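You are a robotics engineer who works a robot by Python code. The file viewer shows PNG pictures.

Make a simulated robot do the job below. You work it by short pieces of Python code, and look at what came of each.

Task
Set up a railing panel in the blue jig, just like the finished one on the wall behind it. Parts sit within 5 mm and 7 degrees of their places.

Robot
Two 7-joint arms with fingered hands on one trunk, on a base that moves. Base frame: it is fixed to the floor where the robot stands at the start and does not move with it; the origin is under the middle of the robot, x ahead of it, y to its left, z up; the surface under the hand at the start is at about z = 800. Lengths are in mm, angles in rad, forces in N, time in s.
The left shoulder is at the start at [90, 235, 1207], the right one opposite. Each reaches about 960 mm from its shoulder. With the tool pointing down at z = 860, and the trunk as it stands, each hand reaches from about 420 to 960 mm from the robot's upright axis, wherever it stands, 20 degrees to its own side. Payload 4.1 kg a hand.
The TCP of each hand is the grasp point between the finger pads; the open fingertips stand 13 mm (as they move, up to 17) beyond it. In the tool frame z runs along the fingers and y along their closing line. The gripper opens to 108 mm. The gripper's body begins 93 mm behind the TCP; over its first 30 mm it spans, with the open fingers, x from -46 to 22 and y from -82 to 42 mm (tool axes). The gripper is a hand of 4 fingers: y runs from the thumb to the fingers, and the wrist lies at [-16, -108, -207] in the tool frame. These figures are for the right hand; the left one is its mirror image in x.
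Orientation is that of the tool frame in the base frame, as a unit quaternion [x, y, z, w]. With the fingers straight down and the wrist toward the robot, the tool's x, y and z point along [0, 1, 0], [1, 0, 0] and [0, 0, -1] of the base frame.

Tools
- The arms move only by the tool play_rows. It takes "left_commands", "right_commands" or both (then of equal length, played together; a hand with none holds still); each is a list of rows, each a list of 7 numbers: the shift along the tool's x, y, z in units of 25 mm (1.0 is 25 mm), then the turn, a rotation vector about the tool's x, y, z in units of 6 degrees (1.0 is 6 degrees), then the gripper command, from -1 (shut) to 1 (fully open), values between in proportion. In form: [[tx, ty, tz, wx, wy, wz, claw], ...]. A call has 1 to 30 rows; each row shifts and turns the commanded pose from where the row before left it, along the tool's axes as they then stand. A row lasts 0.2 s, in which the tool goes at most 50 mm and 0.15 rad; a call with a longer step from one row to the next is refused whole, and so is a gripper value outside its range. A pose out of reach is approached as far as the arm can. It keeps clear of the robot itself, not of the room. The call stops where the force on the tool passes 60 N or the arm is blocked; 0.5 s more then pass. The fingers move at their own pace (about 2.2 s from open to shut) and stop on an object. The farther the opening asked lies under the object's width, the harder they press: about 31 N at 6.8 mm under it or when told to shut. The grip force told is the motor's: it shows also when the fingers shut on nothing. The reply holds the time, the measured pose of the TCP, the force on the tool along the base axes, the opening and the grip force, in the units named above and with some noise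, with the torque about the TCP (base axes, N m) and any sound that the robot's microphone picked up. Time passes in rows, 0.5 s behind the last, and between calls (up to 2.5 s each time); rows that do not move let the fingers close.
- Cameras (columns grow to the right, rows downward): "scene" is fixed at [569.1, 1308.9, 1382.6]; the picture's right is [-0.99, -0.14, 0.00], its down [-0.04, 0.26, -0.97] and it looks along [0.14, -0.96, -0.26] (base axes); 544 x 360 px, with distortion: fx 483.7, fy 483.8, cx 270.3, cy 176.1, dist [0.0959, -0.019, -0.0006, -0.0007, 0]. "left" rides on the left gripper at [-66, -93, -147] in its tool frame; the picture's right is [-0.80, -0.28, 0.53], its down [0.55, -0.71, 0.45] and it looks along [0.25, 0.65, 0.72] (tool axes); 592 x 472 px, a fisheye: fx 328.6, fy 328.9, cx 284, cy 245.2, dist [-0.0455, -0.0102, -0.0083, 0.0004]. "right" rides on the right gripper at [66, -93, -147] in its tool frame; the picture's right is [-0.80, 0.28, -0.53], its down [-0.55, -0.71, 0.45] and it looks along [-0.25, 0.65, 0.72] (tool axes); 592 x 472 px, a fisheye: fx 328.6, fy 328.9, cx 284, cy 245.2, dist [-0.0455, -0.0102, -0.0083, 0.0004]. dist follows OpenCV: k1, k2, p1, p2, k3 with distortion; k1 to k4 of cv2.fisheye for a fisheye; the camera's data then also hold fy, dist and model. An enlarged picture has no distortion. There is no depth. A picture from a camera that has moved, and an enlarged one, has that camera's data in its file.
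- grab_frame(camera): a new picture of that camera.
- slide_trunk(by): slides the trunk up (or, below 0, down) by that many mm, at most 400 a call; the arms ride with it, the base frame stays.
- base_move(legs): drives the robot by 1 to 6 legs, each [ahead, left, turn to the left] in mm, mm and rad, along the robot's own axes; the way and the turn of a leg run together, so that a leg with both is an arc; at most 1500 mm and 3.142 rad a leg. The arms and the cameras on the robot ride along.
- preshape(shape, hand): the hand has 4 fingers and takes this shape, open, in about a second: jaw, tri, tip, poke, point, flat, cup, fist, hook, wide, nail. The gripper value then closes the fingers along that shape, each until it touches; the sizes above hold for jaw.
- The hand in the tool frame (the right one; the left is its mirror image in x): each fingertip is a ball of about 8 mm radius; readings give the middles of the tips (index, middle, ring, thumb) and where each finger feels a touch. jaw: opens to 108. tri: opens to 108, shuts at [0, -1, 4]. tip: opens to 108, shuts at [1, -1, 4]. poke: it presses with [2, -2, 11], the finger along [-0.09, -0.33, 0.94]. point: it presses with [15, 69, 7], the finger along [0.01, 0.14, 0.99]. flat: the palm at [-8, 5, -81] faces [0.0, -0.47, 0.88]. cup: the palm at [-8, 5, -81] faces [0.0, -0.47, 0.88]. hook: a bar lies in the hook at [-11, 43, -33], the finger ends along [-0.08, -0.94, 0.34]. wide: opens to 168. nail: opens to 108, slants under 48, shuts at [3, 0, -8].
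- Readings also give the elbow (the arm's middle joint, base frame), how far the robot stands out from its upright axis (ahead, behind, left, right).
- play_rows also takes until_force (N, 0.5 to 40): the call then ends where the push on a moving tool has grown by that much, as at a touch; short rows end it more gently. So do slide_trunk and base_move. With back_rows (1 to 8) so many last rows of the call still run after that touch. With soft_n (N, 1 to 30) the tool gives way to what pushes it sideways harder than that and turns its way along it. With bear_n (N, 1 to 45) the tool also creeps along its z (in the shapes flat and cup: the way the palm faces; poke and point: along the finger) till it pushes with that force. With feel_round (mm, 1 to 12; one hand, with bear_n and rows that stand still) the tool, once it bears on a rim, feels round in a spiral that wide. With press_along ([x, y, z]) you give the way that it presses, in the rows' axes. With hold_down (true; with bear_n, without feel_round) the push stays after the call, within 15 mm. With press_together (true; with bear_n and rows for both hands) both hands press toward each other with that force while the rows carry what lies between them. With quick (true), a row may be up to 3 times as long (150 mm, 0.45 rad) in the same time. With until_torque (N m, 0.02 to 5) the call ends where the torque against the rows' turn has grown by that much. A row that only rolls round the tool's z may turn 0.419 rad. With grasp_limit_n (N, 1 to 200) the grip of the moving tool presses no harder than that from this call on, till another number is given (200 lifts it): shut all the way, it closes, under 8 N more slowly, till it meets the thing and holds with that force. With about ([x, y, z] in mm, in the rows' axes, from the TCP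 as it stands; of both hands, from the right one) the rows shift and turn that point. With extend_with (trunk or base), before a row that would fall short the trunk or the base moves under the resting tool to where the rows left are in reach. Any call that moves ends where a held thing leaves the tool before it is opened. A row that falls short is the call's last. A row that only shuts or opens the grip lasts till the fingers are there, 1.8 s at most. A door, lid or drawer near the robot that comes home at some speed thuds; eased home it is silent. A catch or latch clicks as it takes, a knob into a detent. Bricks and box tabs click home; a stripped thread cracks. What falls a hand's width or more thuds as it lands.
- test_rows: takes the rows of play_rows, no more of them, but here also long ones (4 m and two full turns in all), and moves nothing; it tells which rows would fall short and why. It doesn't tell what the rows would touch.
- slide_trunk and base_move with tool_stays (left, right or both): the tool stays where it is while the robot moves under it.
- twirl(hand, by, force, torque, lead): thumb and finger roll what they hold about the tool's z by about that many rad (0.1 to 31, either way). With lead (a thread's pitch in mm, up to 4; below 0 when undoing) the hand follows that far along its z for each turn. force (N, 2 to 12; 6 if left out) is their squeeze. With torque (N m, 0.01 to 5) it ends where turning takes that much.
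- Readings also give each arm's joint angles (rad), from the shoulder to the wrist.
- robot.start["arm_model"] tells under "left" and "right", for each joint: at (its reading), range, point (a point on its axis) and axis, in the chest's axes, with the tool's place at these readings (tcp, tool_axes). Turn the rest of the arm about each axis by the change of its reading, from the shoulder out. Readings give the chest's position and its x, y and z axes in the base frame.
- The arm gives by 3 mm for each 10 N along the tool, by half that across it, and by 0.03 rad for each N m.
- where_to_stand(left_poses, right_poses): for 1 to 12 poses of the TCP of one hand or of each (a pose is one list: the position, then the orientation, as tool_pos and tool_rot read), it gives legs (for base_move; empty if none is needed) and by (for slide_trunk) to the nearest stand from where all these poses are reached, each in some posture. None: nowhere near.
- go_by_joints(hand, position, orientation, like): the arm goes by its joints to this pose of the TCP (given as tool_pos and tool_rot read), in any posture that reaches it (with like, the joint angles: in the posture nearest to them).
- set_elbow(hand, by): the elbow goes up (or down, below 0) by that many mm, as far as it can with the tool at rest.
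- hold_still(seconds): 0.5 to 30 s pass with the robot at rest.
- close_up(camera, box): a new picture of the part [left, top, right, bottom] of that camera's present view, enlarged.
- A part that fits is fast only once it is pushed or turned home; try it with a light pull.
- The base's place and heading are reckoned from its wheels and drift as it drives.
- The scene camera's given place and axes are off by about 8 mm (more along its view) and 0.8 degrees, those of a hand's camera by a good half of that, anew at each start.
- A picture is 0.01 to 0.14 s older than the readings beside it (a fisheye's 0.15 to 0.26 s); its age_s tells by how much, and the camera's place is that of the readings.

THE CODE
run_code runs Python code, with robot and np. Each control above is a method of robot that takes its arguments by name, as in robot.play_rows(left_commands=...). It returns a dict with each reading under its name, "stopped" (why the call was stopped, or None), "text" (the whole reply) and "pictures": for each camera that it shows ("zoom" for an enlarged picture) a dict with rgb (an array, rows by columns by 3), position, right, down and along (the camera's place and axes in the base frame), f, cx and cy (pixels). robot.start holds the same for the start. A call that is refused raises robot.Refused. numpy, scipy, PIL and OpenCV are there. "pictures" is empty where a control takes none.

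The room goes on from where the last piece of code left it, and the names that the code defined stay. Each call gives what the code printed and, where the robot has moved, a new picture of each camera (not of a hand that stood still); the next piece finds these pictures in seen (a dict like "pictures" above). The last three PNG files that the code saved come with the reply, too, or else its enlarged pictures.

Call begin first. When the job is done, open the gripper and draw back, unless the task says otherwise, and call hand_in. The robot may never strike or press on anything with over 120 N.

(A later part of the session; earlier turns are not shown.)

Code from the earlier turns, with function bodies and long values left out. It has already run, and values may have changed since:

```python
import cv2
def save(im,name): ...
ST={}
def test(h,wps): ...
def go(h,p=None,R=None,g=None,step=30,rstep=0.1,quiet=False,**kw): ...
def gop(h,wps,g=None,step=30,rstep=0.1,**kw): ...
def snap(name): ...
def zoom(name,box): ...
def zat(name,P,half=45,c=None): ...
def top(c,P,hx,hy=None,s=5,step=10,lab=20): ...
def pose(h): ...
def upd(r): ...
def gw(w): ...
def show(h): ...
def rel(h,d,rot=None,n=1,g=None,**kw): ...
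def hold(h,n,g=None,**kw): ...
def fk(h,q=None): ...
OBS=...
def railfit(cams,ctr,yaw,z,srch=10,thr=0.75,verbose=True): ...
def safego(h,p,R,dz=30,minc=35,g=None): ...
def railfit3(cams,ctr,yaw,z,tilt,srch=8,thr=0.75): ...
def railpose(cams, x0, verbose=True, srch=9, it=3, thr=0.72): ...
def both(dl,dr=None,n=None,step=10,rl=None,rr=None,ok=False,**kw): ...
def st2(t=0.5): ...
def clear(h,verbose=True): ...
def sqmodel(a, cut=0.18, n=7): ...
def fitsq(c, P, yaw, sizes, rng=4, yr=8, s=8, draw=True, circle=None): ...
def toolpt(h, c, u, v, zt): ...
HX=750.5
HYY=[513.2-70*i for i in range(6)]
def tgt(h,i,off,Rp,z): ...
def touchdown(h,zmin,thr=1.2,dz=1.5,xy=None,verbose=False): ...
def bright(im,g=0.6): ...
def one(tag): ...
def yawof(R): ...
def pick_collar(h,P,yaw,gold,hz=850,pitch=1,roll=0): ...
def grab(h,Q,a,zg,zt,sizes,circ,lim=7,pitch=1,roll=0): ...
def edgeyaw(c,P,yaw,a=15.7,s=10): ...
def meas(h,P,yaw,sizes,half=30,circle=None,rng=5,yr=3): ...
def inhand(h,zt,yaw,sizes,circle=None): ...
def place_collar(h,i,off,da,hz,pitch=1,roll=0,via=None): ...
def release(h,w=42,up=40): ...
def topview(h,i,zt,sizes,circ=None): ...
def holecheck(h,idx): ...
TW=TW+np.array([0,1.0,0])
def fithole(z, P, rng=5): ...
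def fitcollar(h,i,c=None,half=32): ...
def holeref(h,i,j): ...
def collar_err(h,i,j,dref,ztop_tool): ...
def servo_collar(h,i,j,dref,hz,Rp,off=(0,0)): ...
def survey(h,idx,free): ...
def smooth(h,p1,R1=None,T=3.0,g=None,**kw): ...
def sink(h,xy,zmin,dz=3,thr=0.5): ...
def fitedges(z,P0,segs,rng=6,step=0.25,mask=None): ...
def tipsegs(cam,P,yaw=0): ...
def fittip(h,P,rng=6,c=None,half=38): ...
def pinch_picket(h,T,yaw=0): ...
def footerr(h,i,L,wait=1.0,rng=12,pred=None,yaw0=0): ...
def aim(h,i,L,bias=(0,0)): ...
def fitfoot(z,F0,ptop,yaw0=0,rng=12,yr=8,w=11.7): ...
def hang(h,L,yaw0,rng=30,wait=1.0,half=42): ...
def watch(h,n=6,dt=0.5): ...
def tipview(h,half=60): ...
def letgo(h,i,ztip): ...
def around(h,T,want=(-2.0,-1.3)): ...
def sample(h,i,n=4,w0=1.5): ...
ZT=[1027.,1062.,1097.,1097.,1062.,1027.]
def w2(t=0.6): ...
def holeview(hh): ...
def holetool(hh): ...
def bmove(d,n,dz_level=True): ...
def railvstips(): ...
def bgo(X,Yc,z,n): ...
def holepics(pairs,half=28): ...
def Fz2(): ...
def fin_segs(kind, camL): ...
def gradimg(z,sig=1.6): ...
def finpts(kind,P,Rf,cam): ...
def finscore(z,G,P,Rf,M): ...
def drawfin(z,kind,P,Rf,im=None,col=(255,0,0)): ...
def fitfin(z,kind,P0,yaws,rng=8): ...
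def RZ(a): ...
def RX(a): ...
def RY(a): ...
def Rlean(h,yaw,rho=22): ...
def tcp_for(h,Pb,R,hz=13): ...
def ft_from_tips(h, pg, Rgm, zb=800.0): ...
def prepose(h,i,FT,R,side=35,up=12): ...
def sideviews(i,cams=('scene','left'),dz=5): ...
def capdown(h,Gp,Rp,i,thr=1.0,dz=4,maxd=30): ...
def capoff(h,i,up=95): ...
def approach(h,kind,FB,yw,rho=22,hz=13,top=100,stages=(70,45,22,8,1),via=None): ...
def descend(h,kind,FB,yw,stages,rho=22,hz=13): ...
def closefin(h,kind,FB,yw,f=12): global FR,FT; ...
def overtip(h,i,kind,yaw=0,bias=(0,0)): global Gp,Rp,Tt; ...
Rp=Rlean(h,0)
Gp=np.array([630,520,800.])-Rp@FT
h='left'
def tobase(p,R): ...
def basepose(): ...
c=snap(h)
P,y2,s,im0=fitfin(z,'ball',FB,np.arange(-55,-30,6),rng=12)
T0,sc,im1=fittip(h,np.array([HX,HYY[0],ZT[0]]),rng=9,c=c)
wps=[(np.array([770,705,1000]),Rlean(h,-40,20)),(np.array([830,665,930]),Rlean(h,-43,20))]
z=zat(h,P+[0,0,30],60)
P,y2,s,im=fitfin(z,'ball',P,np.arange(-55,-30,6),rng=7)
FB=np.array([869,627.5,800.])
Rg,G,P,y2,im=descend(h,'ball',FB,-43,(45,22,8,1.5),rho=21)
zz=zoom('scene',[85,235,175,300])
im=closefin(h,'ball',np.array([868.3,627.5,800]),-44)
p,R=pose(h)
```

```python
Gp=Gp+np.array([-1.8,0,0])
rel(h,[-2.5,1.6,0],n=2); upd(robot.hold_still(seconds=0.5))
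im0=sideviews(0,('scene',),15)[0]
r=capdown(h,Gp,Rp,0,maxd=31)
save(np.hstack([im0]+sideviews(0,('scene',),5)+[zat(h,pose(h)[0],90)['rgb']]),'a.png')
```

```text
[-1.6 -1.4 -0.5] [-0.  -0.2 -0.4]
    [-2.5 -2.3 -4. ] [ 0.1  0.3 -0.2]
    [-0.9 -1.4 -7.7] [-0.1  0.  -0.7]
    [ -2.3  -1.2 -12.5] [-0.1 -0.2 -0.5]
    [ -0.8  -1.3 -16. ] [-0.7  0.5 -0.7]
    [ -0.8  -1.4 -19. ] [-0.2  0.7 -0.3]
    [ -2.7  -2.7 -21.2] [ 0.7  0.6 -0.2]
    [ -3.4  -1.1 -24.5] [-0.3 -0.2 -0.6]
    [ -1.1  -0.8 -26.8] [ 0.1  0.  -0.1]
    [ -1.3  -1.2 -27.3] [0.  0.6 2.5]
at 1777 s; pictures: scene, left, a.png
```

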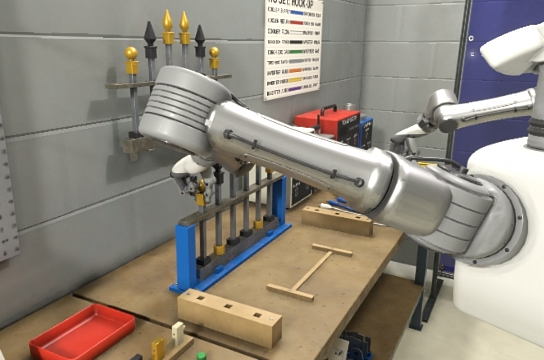

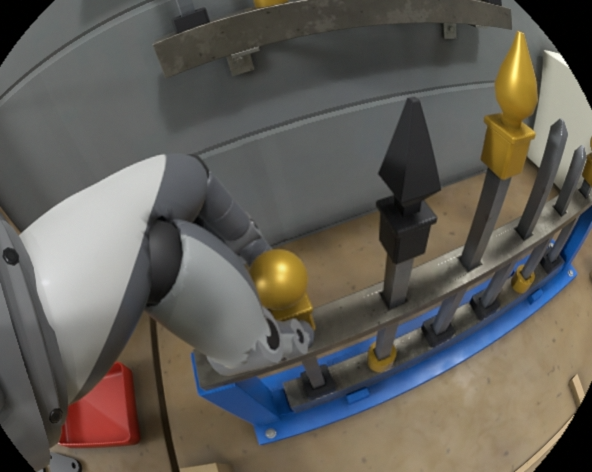

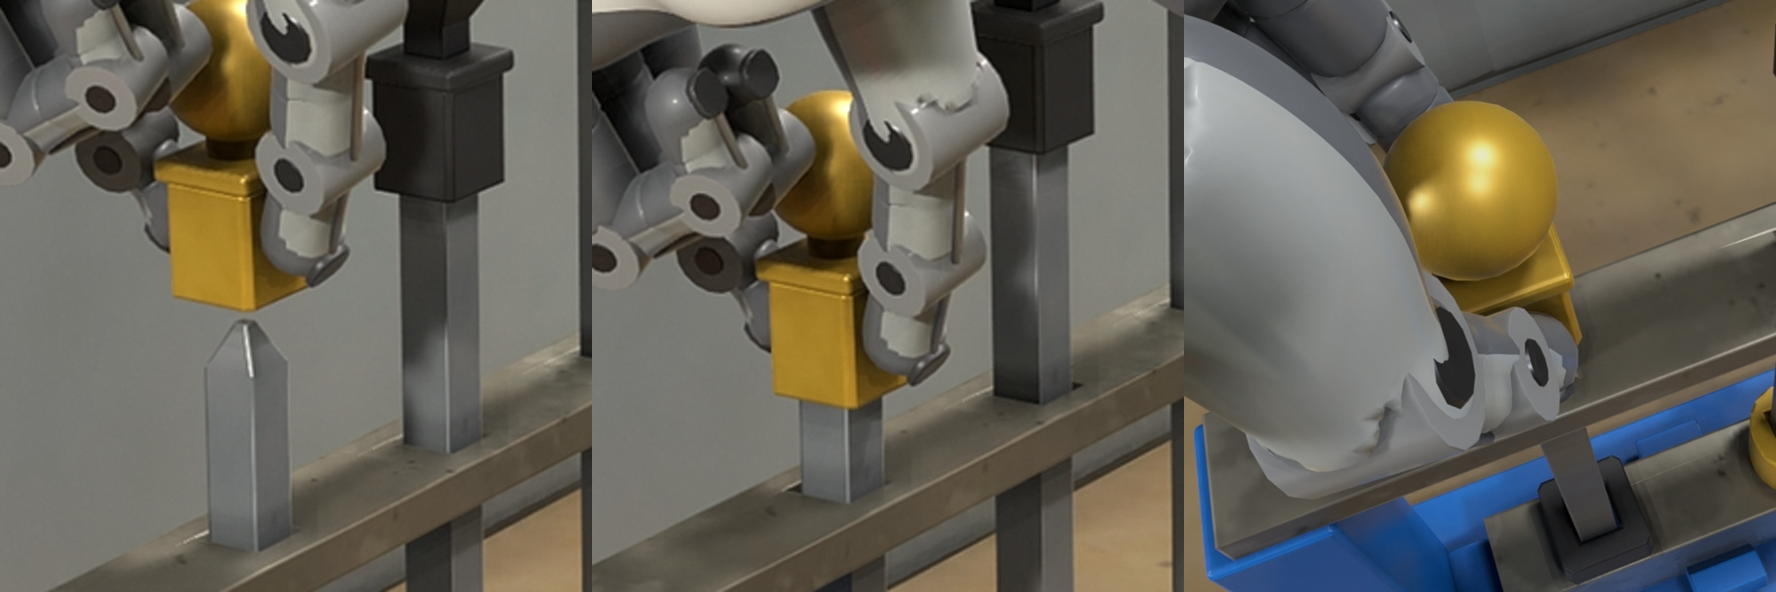

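```python
capoff(h,0,95)
OBS['P0']=(750.5,HYY[0],1062,15)
gop(h,[(np.array([700,600,1130]),Rlean(h,-5,15)),(np.array([640,740,1120]),Rlean(h,-20,0))])
r=robot.slide_trunk(by=200); upd(r); print(r['stopped'],ST['trunk travel left (down, up)'])
r=robot.base_move(legs=[[-15,-6,0],[0,0,float(np.radians(20.8))]]); upd(r); print(r['stopped'],basepose())
show('left'); show('right')
r=robot.base_move(legs=[[0,-440,0]]); upd(r); print(r['stopped'],basepose())
r=robot.base_move(legs=[[25,0,0]]); upd(r); print(r['stopped'],basepose())
show('left'); show('right')
```

```text
52.0 None
left: p=[ 751.1  514.6 1110.8] ypr=0.1,0.0,-21.9 F=[ 0.2  0.6 -0.1] T=[-0.01 -0.   -0.04] w=52.0 gf=0.1 elb=[ 462.  907. 1332.] stop=None
left: p=[ 638.7  738.4 1119.8] ypr=-20.2,0.7,0.1 F=[ 0.3  0.6 -0.6] T=[-0.02  0.    0.01] w=52.0 gf=0.2 elb=[ 321. 1057. 1278.] stop=None
None [-837.0, 103.0]
None (array([ -8.37, 542.39]), np.float64(-0.620000000000001))
left: p=[ 515.1  948.9 1319.4] ypr=0.4,0.4,-0.0 F=[ 0.5 -0.6  0.2] T=[-0.01  0.01  0.04] w=52.0 gf=0.1 elb=[ 107. 1135. 1482.] stop=None
right: p=[ 606.7   76.8 1198.9] ypr=-0.2,-0.0,0.0 F=[ 0.5 -0.   0.3] T=[-0.01 -0.01  0.01] w=52.2 gf=0.0 elb=[ 170.  -49. 1453.] stop=None
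None (array([-13.23, 106.81]), np.float64(-0.6772957795130807))
None (array([  8.21, 101.62]), np.float64(-0.3908168819476714))
left: p=[ 538.6  511.7 1318.5] ypr=0.7,0.1,0.2 F=[ 0.5 -0.   0.4] T=[-0.03 -0.01  0.01] w=52.0 gf=0.0 elb=[ 127.  698. 1480.] stop=None
right: p=[ 631.7 -359.  1197.8] ypr=-0.0,-0.0,0.2 F=[0.2 0.4 0.2] T=[-0.03 -0.   -0.02] w=52.2 gf=0.1 elb=[ 194. -489. 1453.] stop=None
at 1794 s; pictures: scene, right, left
```

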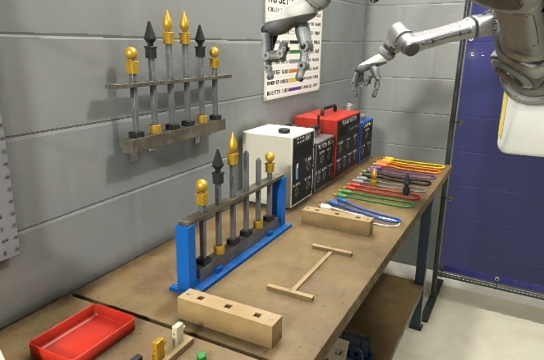

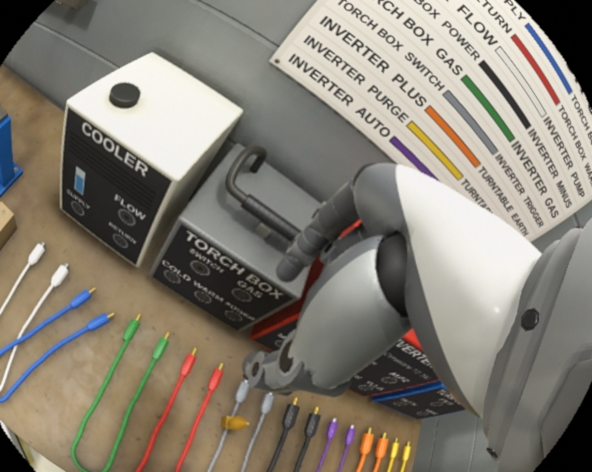

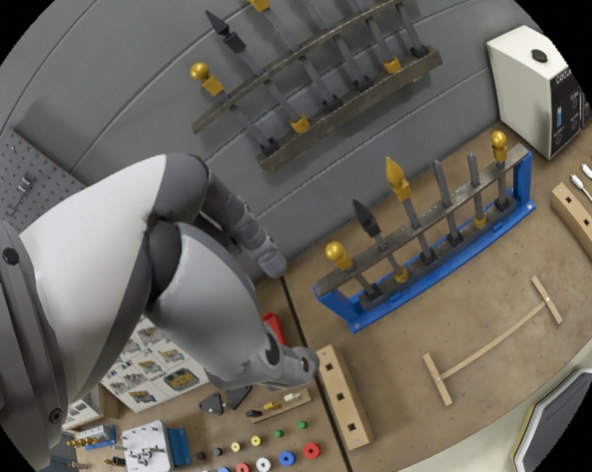

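```python
c=snap('left')
for i in (3,4):
    T0,sc,im1=fittip('left',np.array([HX,HYY[i],ZT[i]]),rng=12,c=c); print(T0-[HX,HYY[i],0],sc)
h='right'
wps=[(np.array([570,-500,1050]),Rlean(h,-20,0)),(np.array([560,-580,960]),Rlean(h,-20,0))]
print(test(h,wps)); gop(h,wps)
upd(robot.hold_still(seconds=0.6))
c=snap(h)
z=zat(h,np.array([615,-525,835.]),70,c=c)
PB,yB,s,im=fitfin(z,'flame',[615,-525,800],np.arange(-45,45,6),rng=14); print(PB,yB,s)
z=zat(h,np.array([463,-472,835.]),70,c=c)
PS,yS,s,im2=fitfin(z,'spear',[463,-472,800],np.arange(-45,45,6),rng=14); print(PS,yS,s)
save(np.hstack([im,im2]),'a.png')
```

```text
[  -1.      8.25 1097.  ] 0.7120290128352212
[  -1.5    9.5 1062. ] 0.7952688018768528
every row is in reach
right fingertips at the last pose, as now bent (base frame): [[359.0, -763.0, 958.0], [325.0, -746.0, 1013.0], [311.0, -758.0, 1022.0], [306.0, -723.0, 959.0]]
right: p=[ 559.6 -581.2  962.1] ypr=-19.7,0.1,-0.0 F=[-0.3 -0.  -0.3] T=[-0.01  0.02 -0.01] w=52.2 gf=0.0 elb=[ 183. -506. 1376.] stop=None
[ 614.6 -516.   800. ] 14.0 0.29388134623173406
[ 475.  -466.4  800. ] 26.0 0.29580837978851315
at 1799 s; pictures: scene, right, left, a.png
```

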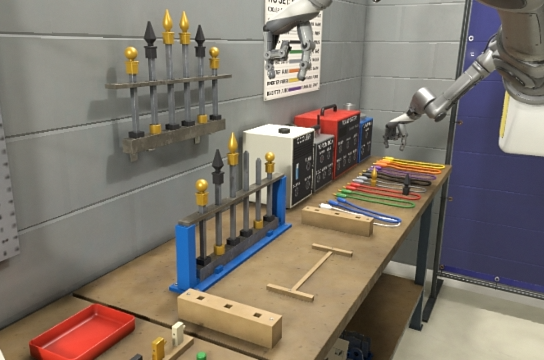

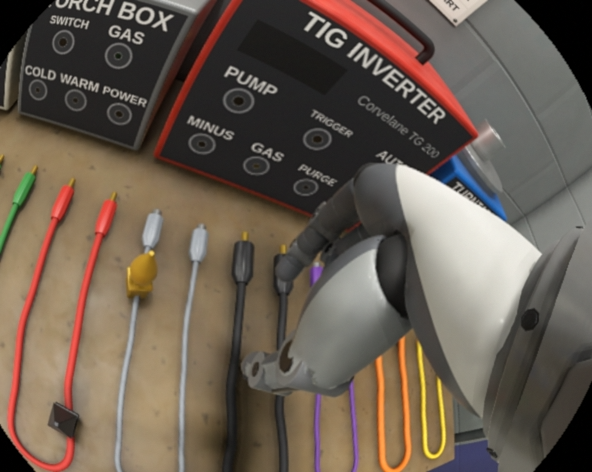

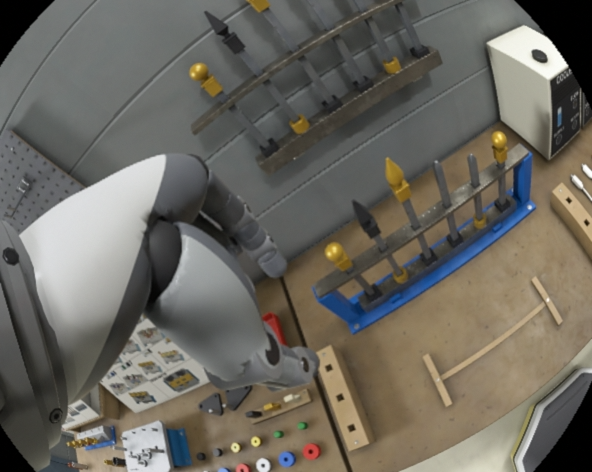

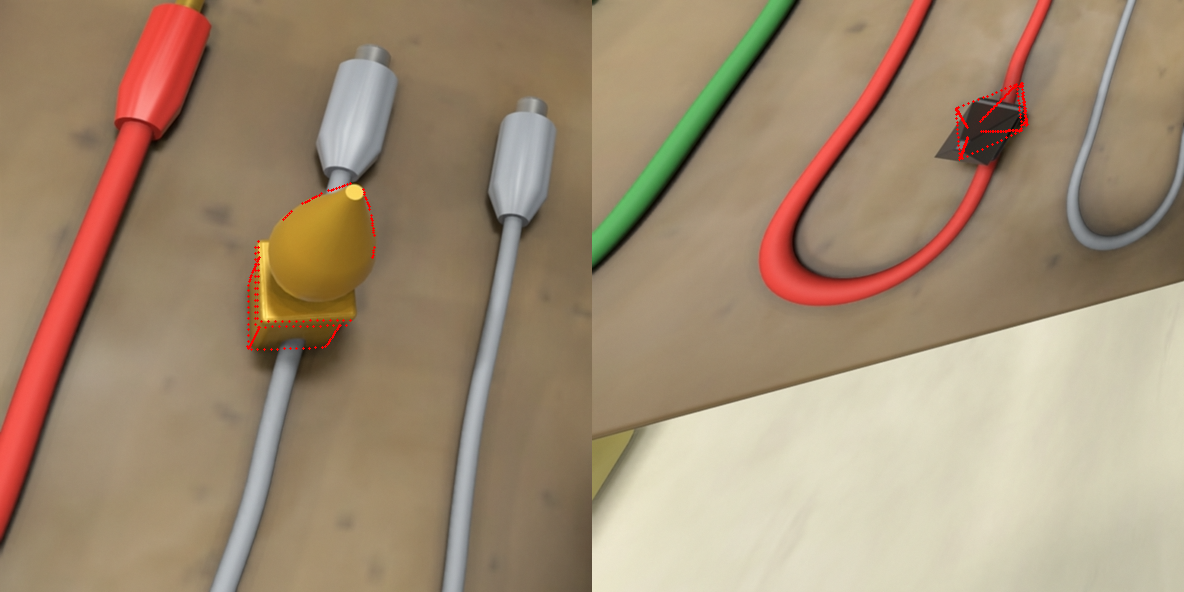

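```python
TW=TW+np.array([0,-6.5,0]); 
upd(robot.hold_still(seconds=0.5))
print(pose('right')[0])
z=zat(h,np.array([615,-522.5,835.]),70)
PB,yB,s,im=fitfin(z,'flame',[615,-522.5,800],np.arange(2,27,6),rng=5); print(PB,yB,s)
FB=PB.copy(); Rg=Rlean(h,-76); G=tcp_for(h,FB,Rg)
via=[(np.array([590,-540,990]),Rlean(h,-50,15))]
print(test(h,via+[(G+[0,0,125],Rg),(G,Rg),(G+[0,0,180],Rg),(np.array([620,-100,1130]),Rlean(h,-20)),(np.array([635,268,1135]),Rlean(h,0)),(np.array([750,268,1125]),Rlean(h,0)),(np.array([750,303,1087]),Rlean(h,0)),(np.array([750,303,1200]),Rlean(h,0))]))
```

```text
[ 559.74 -587.56  962.2 ]
[ 614.7 -522.8  800. ] 16.0 0.2929933981659464
every row is in reach
right fingertips at the last pose, as now bent (base frame): [[846.0, 22.0, 1196.0], [801.0, 8.0, 1244.0], [791.0, -10.0, 1246.0], [781.0, 42.0, 1196.0]]
at 1799 s; pictures: scene, 2804_zoom.png
```

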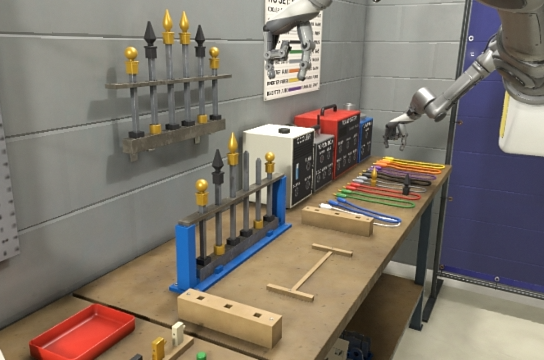

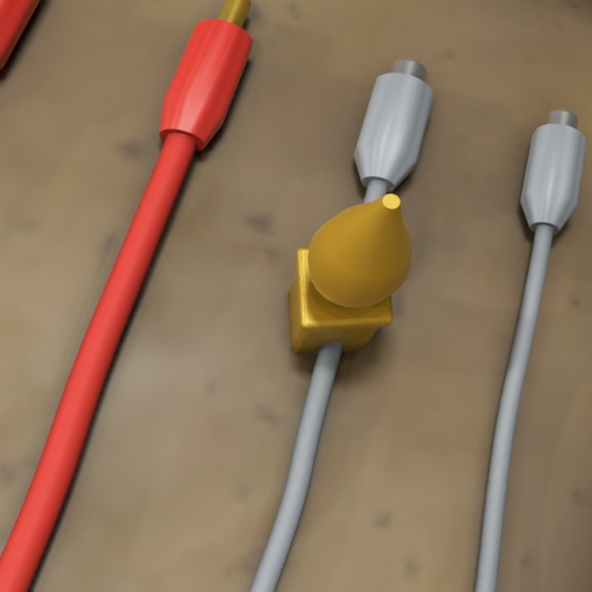

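```python
Rg,G,P,y2,im=approach(h,'flame',FB,-75,top=125,stages=(85,60),via=via)
save(im,'a.png'); show(h)
zz=zoom('scene',[335,135,425,200]); save(cv2.resize(zz['rgb'],None,fx=1.5,fy=1.5),'b.png')
```

```text
right: p=[ 614.2 -524.9  941.2] ypr=-75.6,-0.2,22.0 F=[ 0.3  0.1 -0.1] T=[ 0.02 -0.02  0.03] w=52.2 gf=0.1 elb=[ 210. -503. 1313.] stop=None
85 [ 614.08 -524.14  900.7 ] [-0.17  0.1   0.1 ] None None [ 616.4 -522.1  800. ] -73.0 0.28
60 [ 613.14 -524.79  877.5 ] [ 0.05 -0.07  0.14] None None [ 617.  -521.4  800. ] -75.0 0.26
right: p=[ 613.1 -524.8  877.5] ypr=-75.0,-0.2,21.9 F=[ 0.4 -0.4  0.1] T=[ 0.01 -0.02  0.  ] w=52.2 gf=0.1 elb=[ 226. -495. 1268.] stop=None
at 1806 s; pictures: scene, right, a.png, b.png
```

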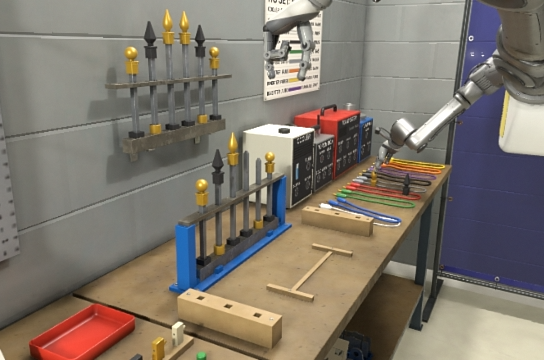

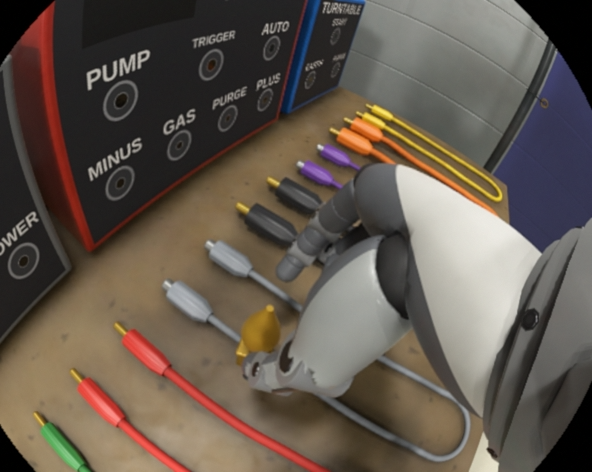

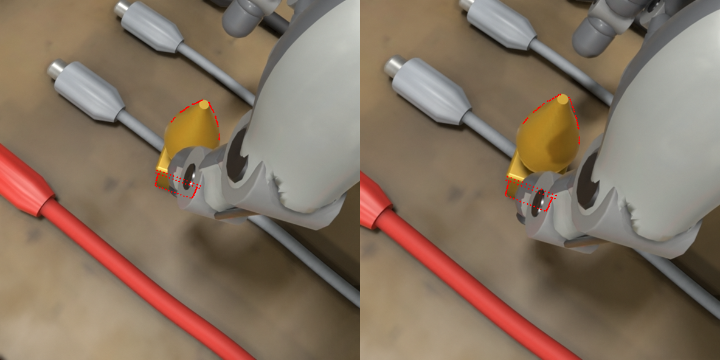

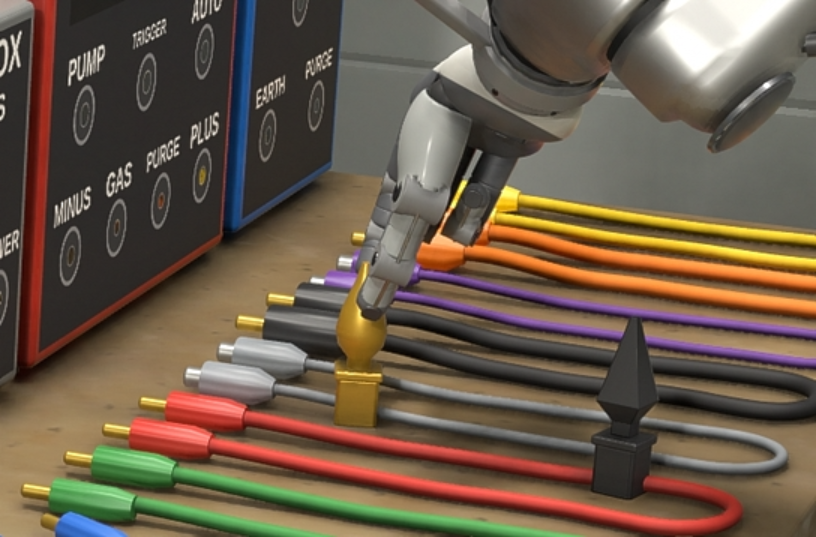

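```python
FB=np.array([616.6,-521.7,800])
Rg,G,P,y2,im=descend(h,'flame',FB,-75,(38,20,8,1.5))
save(im,'a.png'); print(G,pose(h)[0])
zz=zoom('scene',[335,135,425,200]); save(cv2.resize(zz['rgb'],None,fx=1.5,fy=1.5),'b.png')
```

```text
38 [ 615.45 -525.04  853.  ] [-0.1   0.09  0.42] None None [ 615.3 -521.7  800. ] -74.0 0.28
20 [ 616.14 -522.46  836.1 ] [ 0.27 -0.17  0.21] None None [ 616.2 -522.7  800. ] -72.0 0.29
8 [ 616.91 -523.15  823.8 ] [ 0.11  0.13 -0.05] None None [ 615.  -522.3  800. ] -71.0 0.35
1.5 [ 615.75 -522.28  818.6 ] [-0.12  0.03 -0.35] None None [ 615.6 -521.7  800. ] -72.0 0.35
[ 615.76 -523.48  816.15] [ 615.75 -522.28  818.6 ]
at 1812 s; pictures: scene, right, a.png, b.png
```

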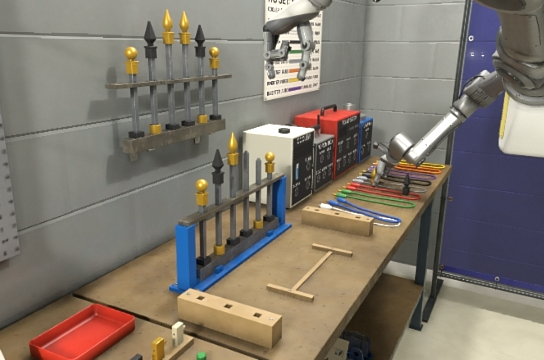

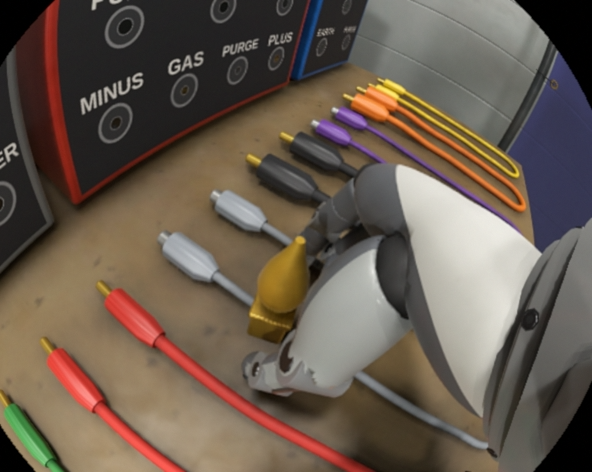

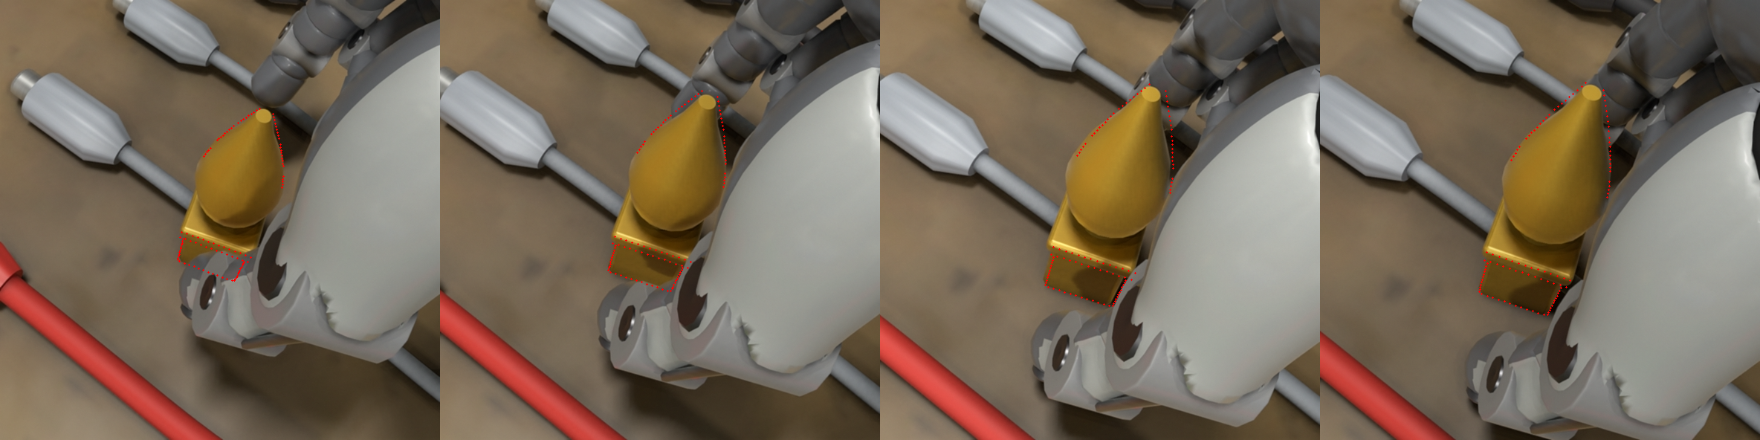

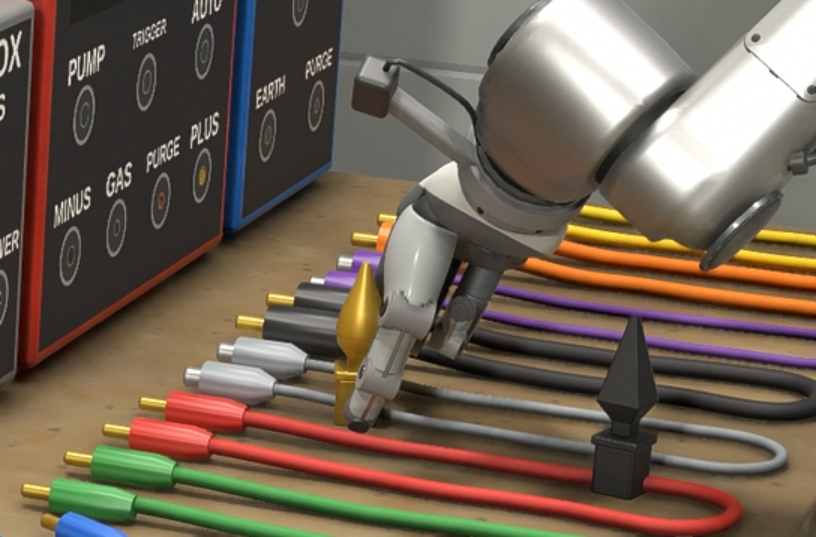

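```python
Rg=Rlean(h,-73); G=tcp_for(h,np.array([615.5,-521.9,800]),Rg,13.7)
go(h,G,Rg,step=3)
save(closefin(h,'flame',np.array([615.5,-521.9,800]),-73),'a.png')
zz=zoom('scene',[335,135,425,200]); save(cv2.resize(zz['rgb'],None,fx=1.5,fy=1.5),'b.png')
```

```text
right: p=[ 613.  -522.2  816.4] ypr=-72.9,0.3,21.8 F=[-0.5 -0.6 -0.2] T=[-0.    0.03 -0.03] w=52.2 gf=0.1 elb=[ 233. -482. 1223.] stop=None
    [2.2, 12.4, 5.1] [-0.7, -17.8, 3.2] w 14.4 f 11.4 F [0.18, 0.17, 0.13] [1.7, 8.4, 3.9] [-0.4, -12.4, 2.5]
[ 612.91 -522.33  816.1 ] [ 615.9 -522.9  800. ] -69.0 0.25466248850940043
finial in tool [-3.48  1.36 15.95] tips mid [ 0.75 -2.7   4.15]
    [2.2, 12.4, 5.1] [-0.7, -17.8, 3.2] w 14.4 f 12.1 F [0.11, -0.2, -0.28] [1.4, 8.2, 5.0] [-0.3, -12.7, 3.2]
    [2.2, 12.4, 5.1] [-0.7, -17.8, 3.2] w 14.7 f 11.7 F [-0.1, -0.39, -0.91] [1.7, 8.8, 5.3] [-0.3, -12.4, 3.0]
at 1818 s; pictures: scene, right, a.png, b.png
```

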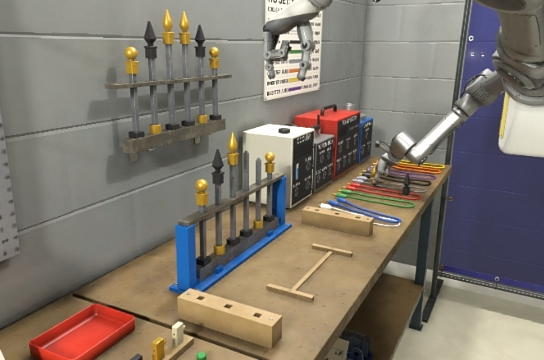

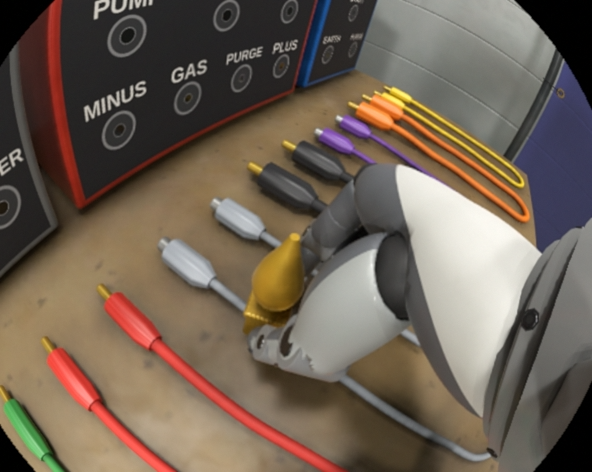

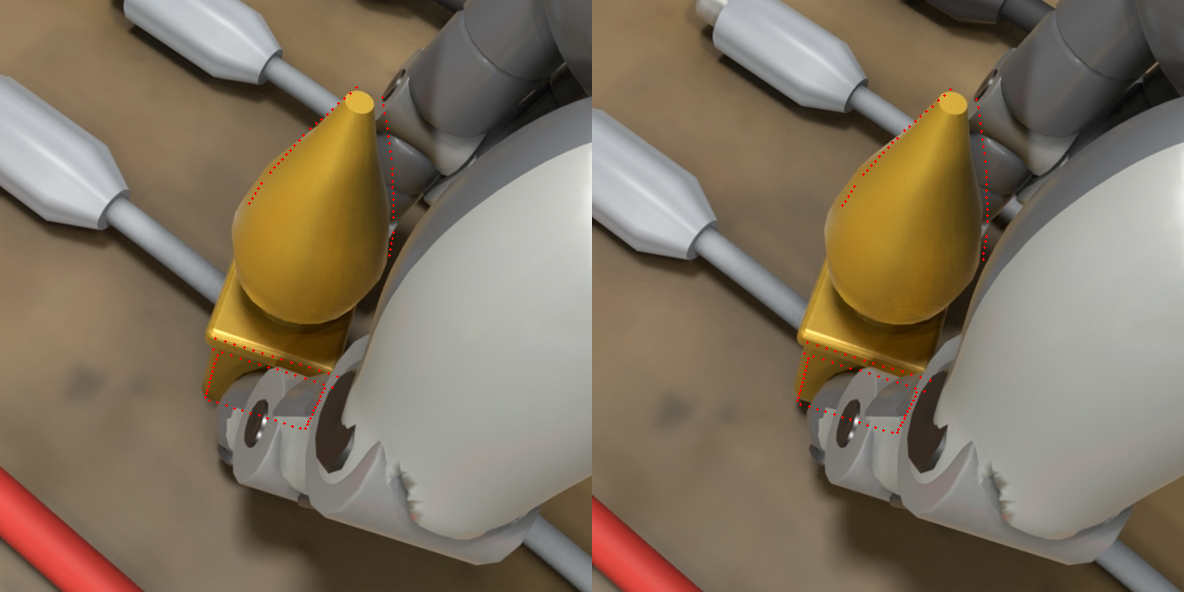

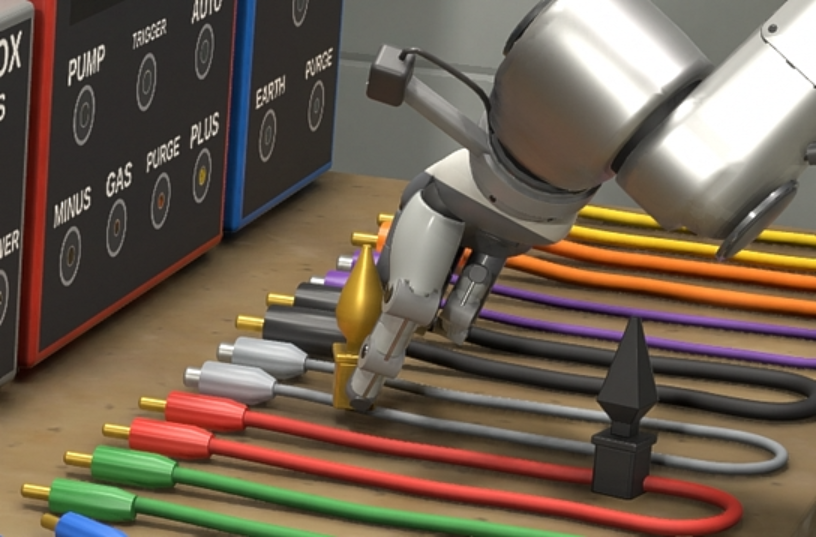

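```python
p,R=pose(h)
smooth(h,p+np.array([-10,10,200]),None,T=3.2)
smooth(h,np.array([610,-80,1130]),Rlean(h,-15),T=6.0)
save(overtip(h,3,'flame',-4,(-0.5,0)),'a.png')
```

```text
[1.7, 13.5, 5.5] [-0.9, -17.8, 2.9] w 13.8 f 12.3 F [0.14, 0.06, -0.57] [0.6, 9.5, 5.1] [-0.2, -11.9, 3.0]
   clear right [(102, 'palm', 'P3'), (111, 'palm', 'P2'), (114, 'palm', 'P4')]
tip [ 752.    302.95 1097.  ] 0.7808580058113794
base [ 751.15  269.56 1108.9 ]
base [ 751.01  302.62 1102.83]
at 1843 s; pictures: scene, right, a.png
```

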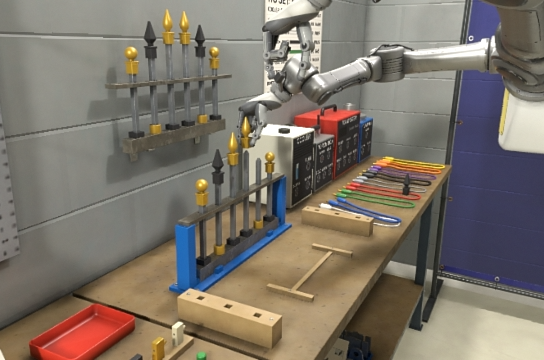

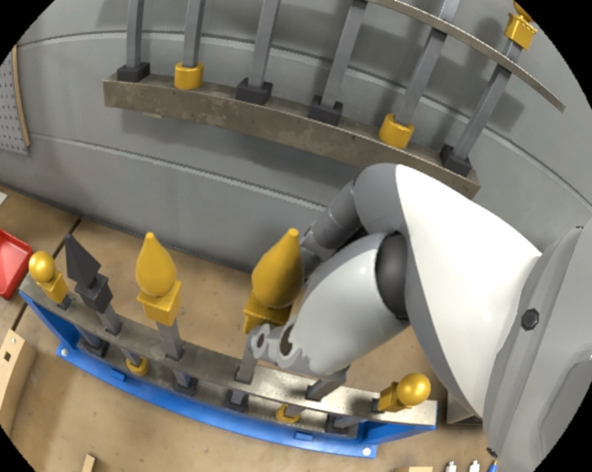

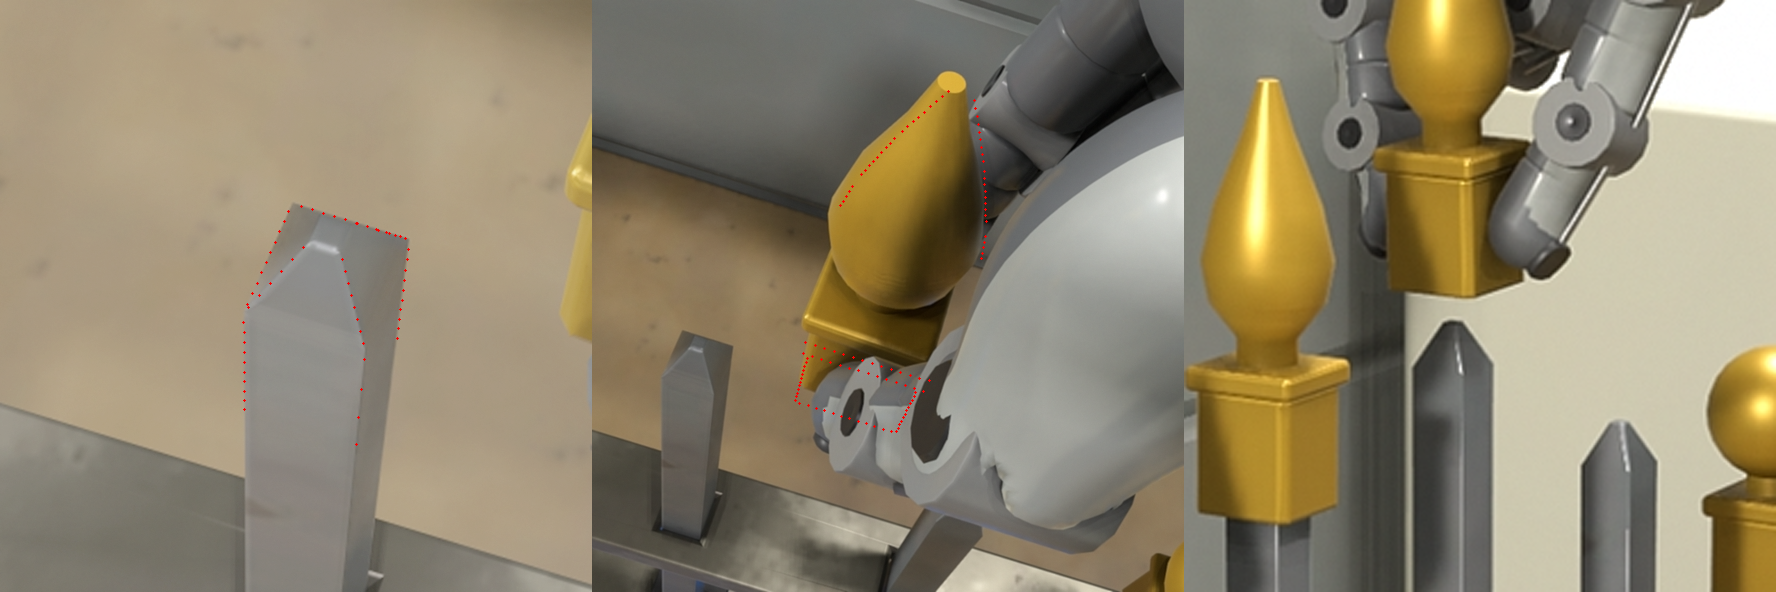

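```python
r=capdown(h,Gp,Rp,3,maxd=31)
save(np.hstack(sideviews(3,('scene',),5)+[zat(h,pose(h)[0],90)['rgb']]),'a.png')
```

```text
[-0.7 -0.6  1.8] [-0.3  0.1  0. ]
    [ 1.6 -0.8 -1.4] [-0.  -0.3 -0.7]
    [ 0.8  1.3 -6.2] [-0.  -0.1 -0.6]
    [  0.5   0.2 -10.5] [-0.2 -0.2 -0.8]
    [ -0.6  -1.2 -13.5] [ 0.2  0.8 -0.5]
    [  1.    0.8 -18.3] [-0.3 -0.1 -0.8]
    [  0.4  -1.1 -19.1] [ 0.1  0.3 -0.8]
    [  2.1  -0.6 -23.2] [-0.1 -0.2 -0.6]
    [  0.6  -1.  -26.4] [-0.2  0.4 -0.2]
    [  1.5   0.7 -27.6] [-0.   0.6  2.1]
at 1855 s; pictures: scene, right, a.png
```

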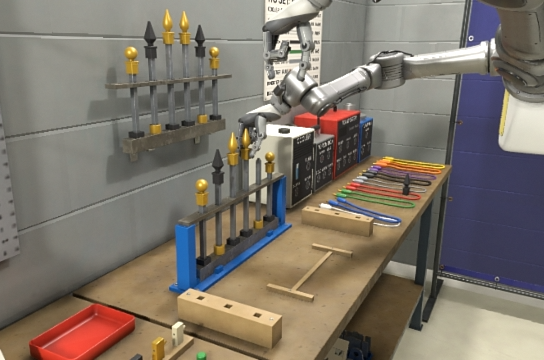

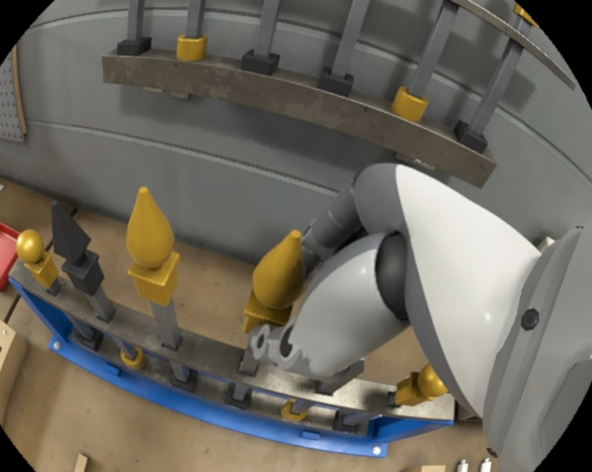

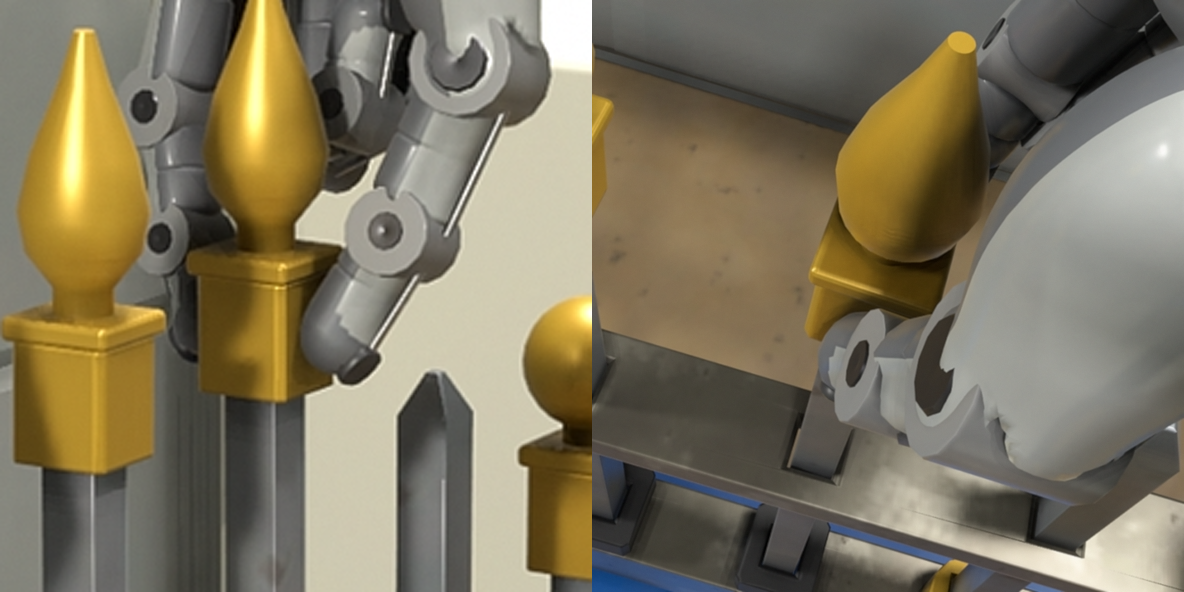

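```python
capoff(h,3,112)
OBS['P3']=(750.5,HYY[3],1158,13)
wps=[(np.array([640,250,1210]),Rlean(h,-4,20)),(np.array([580,-150,1130]),Rlean(h,-30,15)),(np.array([510,-420,990]),Rlean(h,-85,15))]
print(test(h,wps+[(np.array([463,-472,940]),Rlean(h,-98)),(np.array([463,-472,816]),Rlean(h,-98))])); gop(h,wps)
upd(robot.hold_still(seconds=0.6))
z=zat(h,np.array([465,-472,835.]),70)
PS,yS,s,im2=fitfin(z,'spear',[465,-472,800],np.arange(-45,45,6),rng=12); print(PS,yS,s)
save(im2,'a.png')
```

```text
53.2 None
right: p=[ 753.3  300.4 1199.2] ypr=-4.2,-0.3,22.2 F=[-0.5  0.2 -0.1] T=[-0.02 -0.05 -0.01] w=53.2 gf=0.0 elb=[ 481.  -93. 1367.] stop=None
every row is in reach
right fingertips at the last pose, as now bent (base frame): [[268.0, -632.0, 810.0], [259.0, -585.0, 857.0], [244.0, -573.0, 859.0], [297.0, -569.0, 810.0]]
right: p=[ 509.4 -420.1  987.2] ypr=-84.8,-0.0,15.1 F=[-0.1 -0.   0.4] T=[-0.01  0.03  0.  ] w=53.2 gf=0.0 elb=[ 199. -509. 1352.] stop=None
[ 477.  -459.1  800. ] -3.0 0.21172153915205405
at 1869 s; pictures: scene, right, a.png
```

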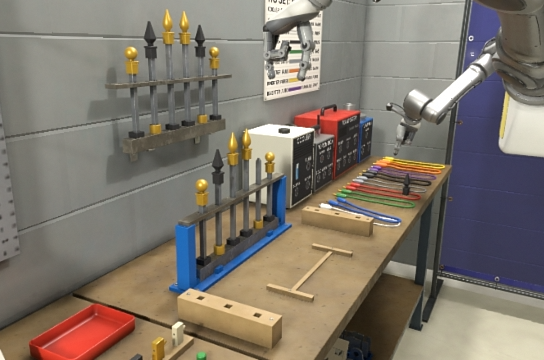

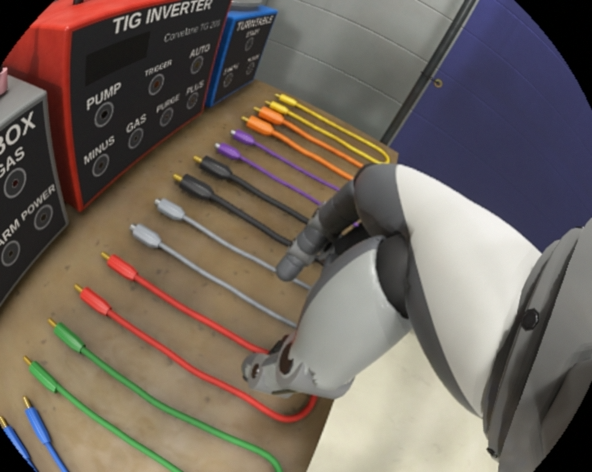

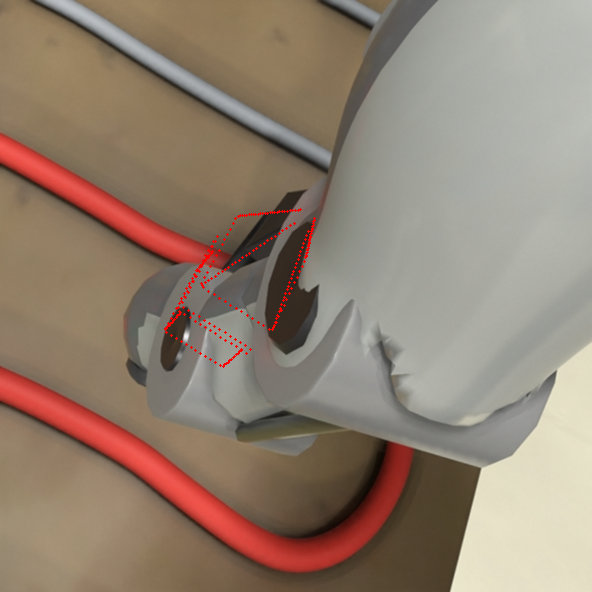

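```python
wps=[(np.array([430,-440,950]),Rlean(h,-95,20))]
print(test(h,wps)); gop(h,wps)
upd(robot.hold_still(seconds=0.6))
z=zat(h,np.array([465,-472,835.]),70)
PS,yS,s,im2=fitfin(z,'spear',[465,-472,800],np.arange(-45,45,6),rng=12); print(PS,yS,s)
save(im2,'a.png')
```

```text
every row is in reach
right fingertips at the last pose, as now bent (base frame): [[249.0, -592.0, 947.0], [239.0, -545.0, 995.0], [223.0, -535.0, 998.0], [275.0, -528.0, 947.0]]
right: p=[ 430.3 -439.3  951.2] ypr=-95.0,-0.4,20.2 F=[ 1.6 -0.7  1. ] T=[ 0.02  0.11 -0.03] w=53.2 gf=0.1 elb=[ 143. -519. 1322.] stop=None
[ 469.  -469.7  800. ] -11.0 0.4148445117926212
at 1871 s; pictures: scene, right, a.png
```

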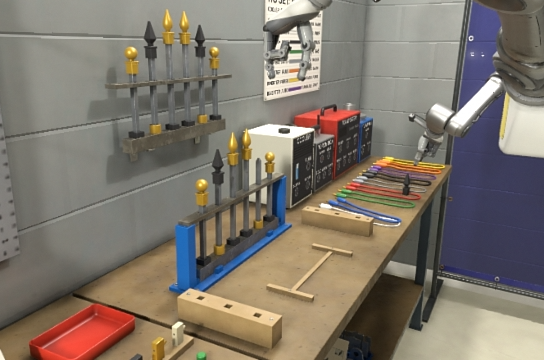

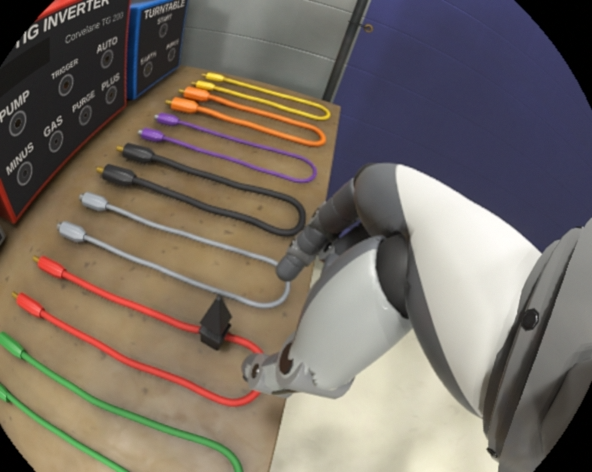

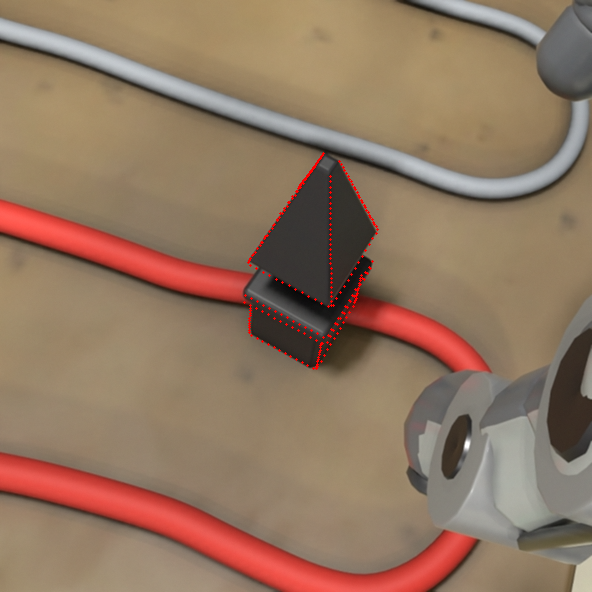

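```python
save(top(z,np.array([469,-470,804.5]),45,60,s=8),'a.png')
Rg=Rlean(h,-101); G=tcp_for(h,PS,Rg)
print(test(h,[(G+[0,0,125],Rg),(G,Rg)]))
```

```text
every row is in reach
right fingertips at the last pose, as now bent (base frame): [[269.0, -632.0, 814.0], [263.0, -584.0, 861.0], [248.0, -572.0, 863.0], [302.0, -571.0, 814.0]]
at 1871 s; pictures: scene, a.png
```

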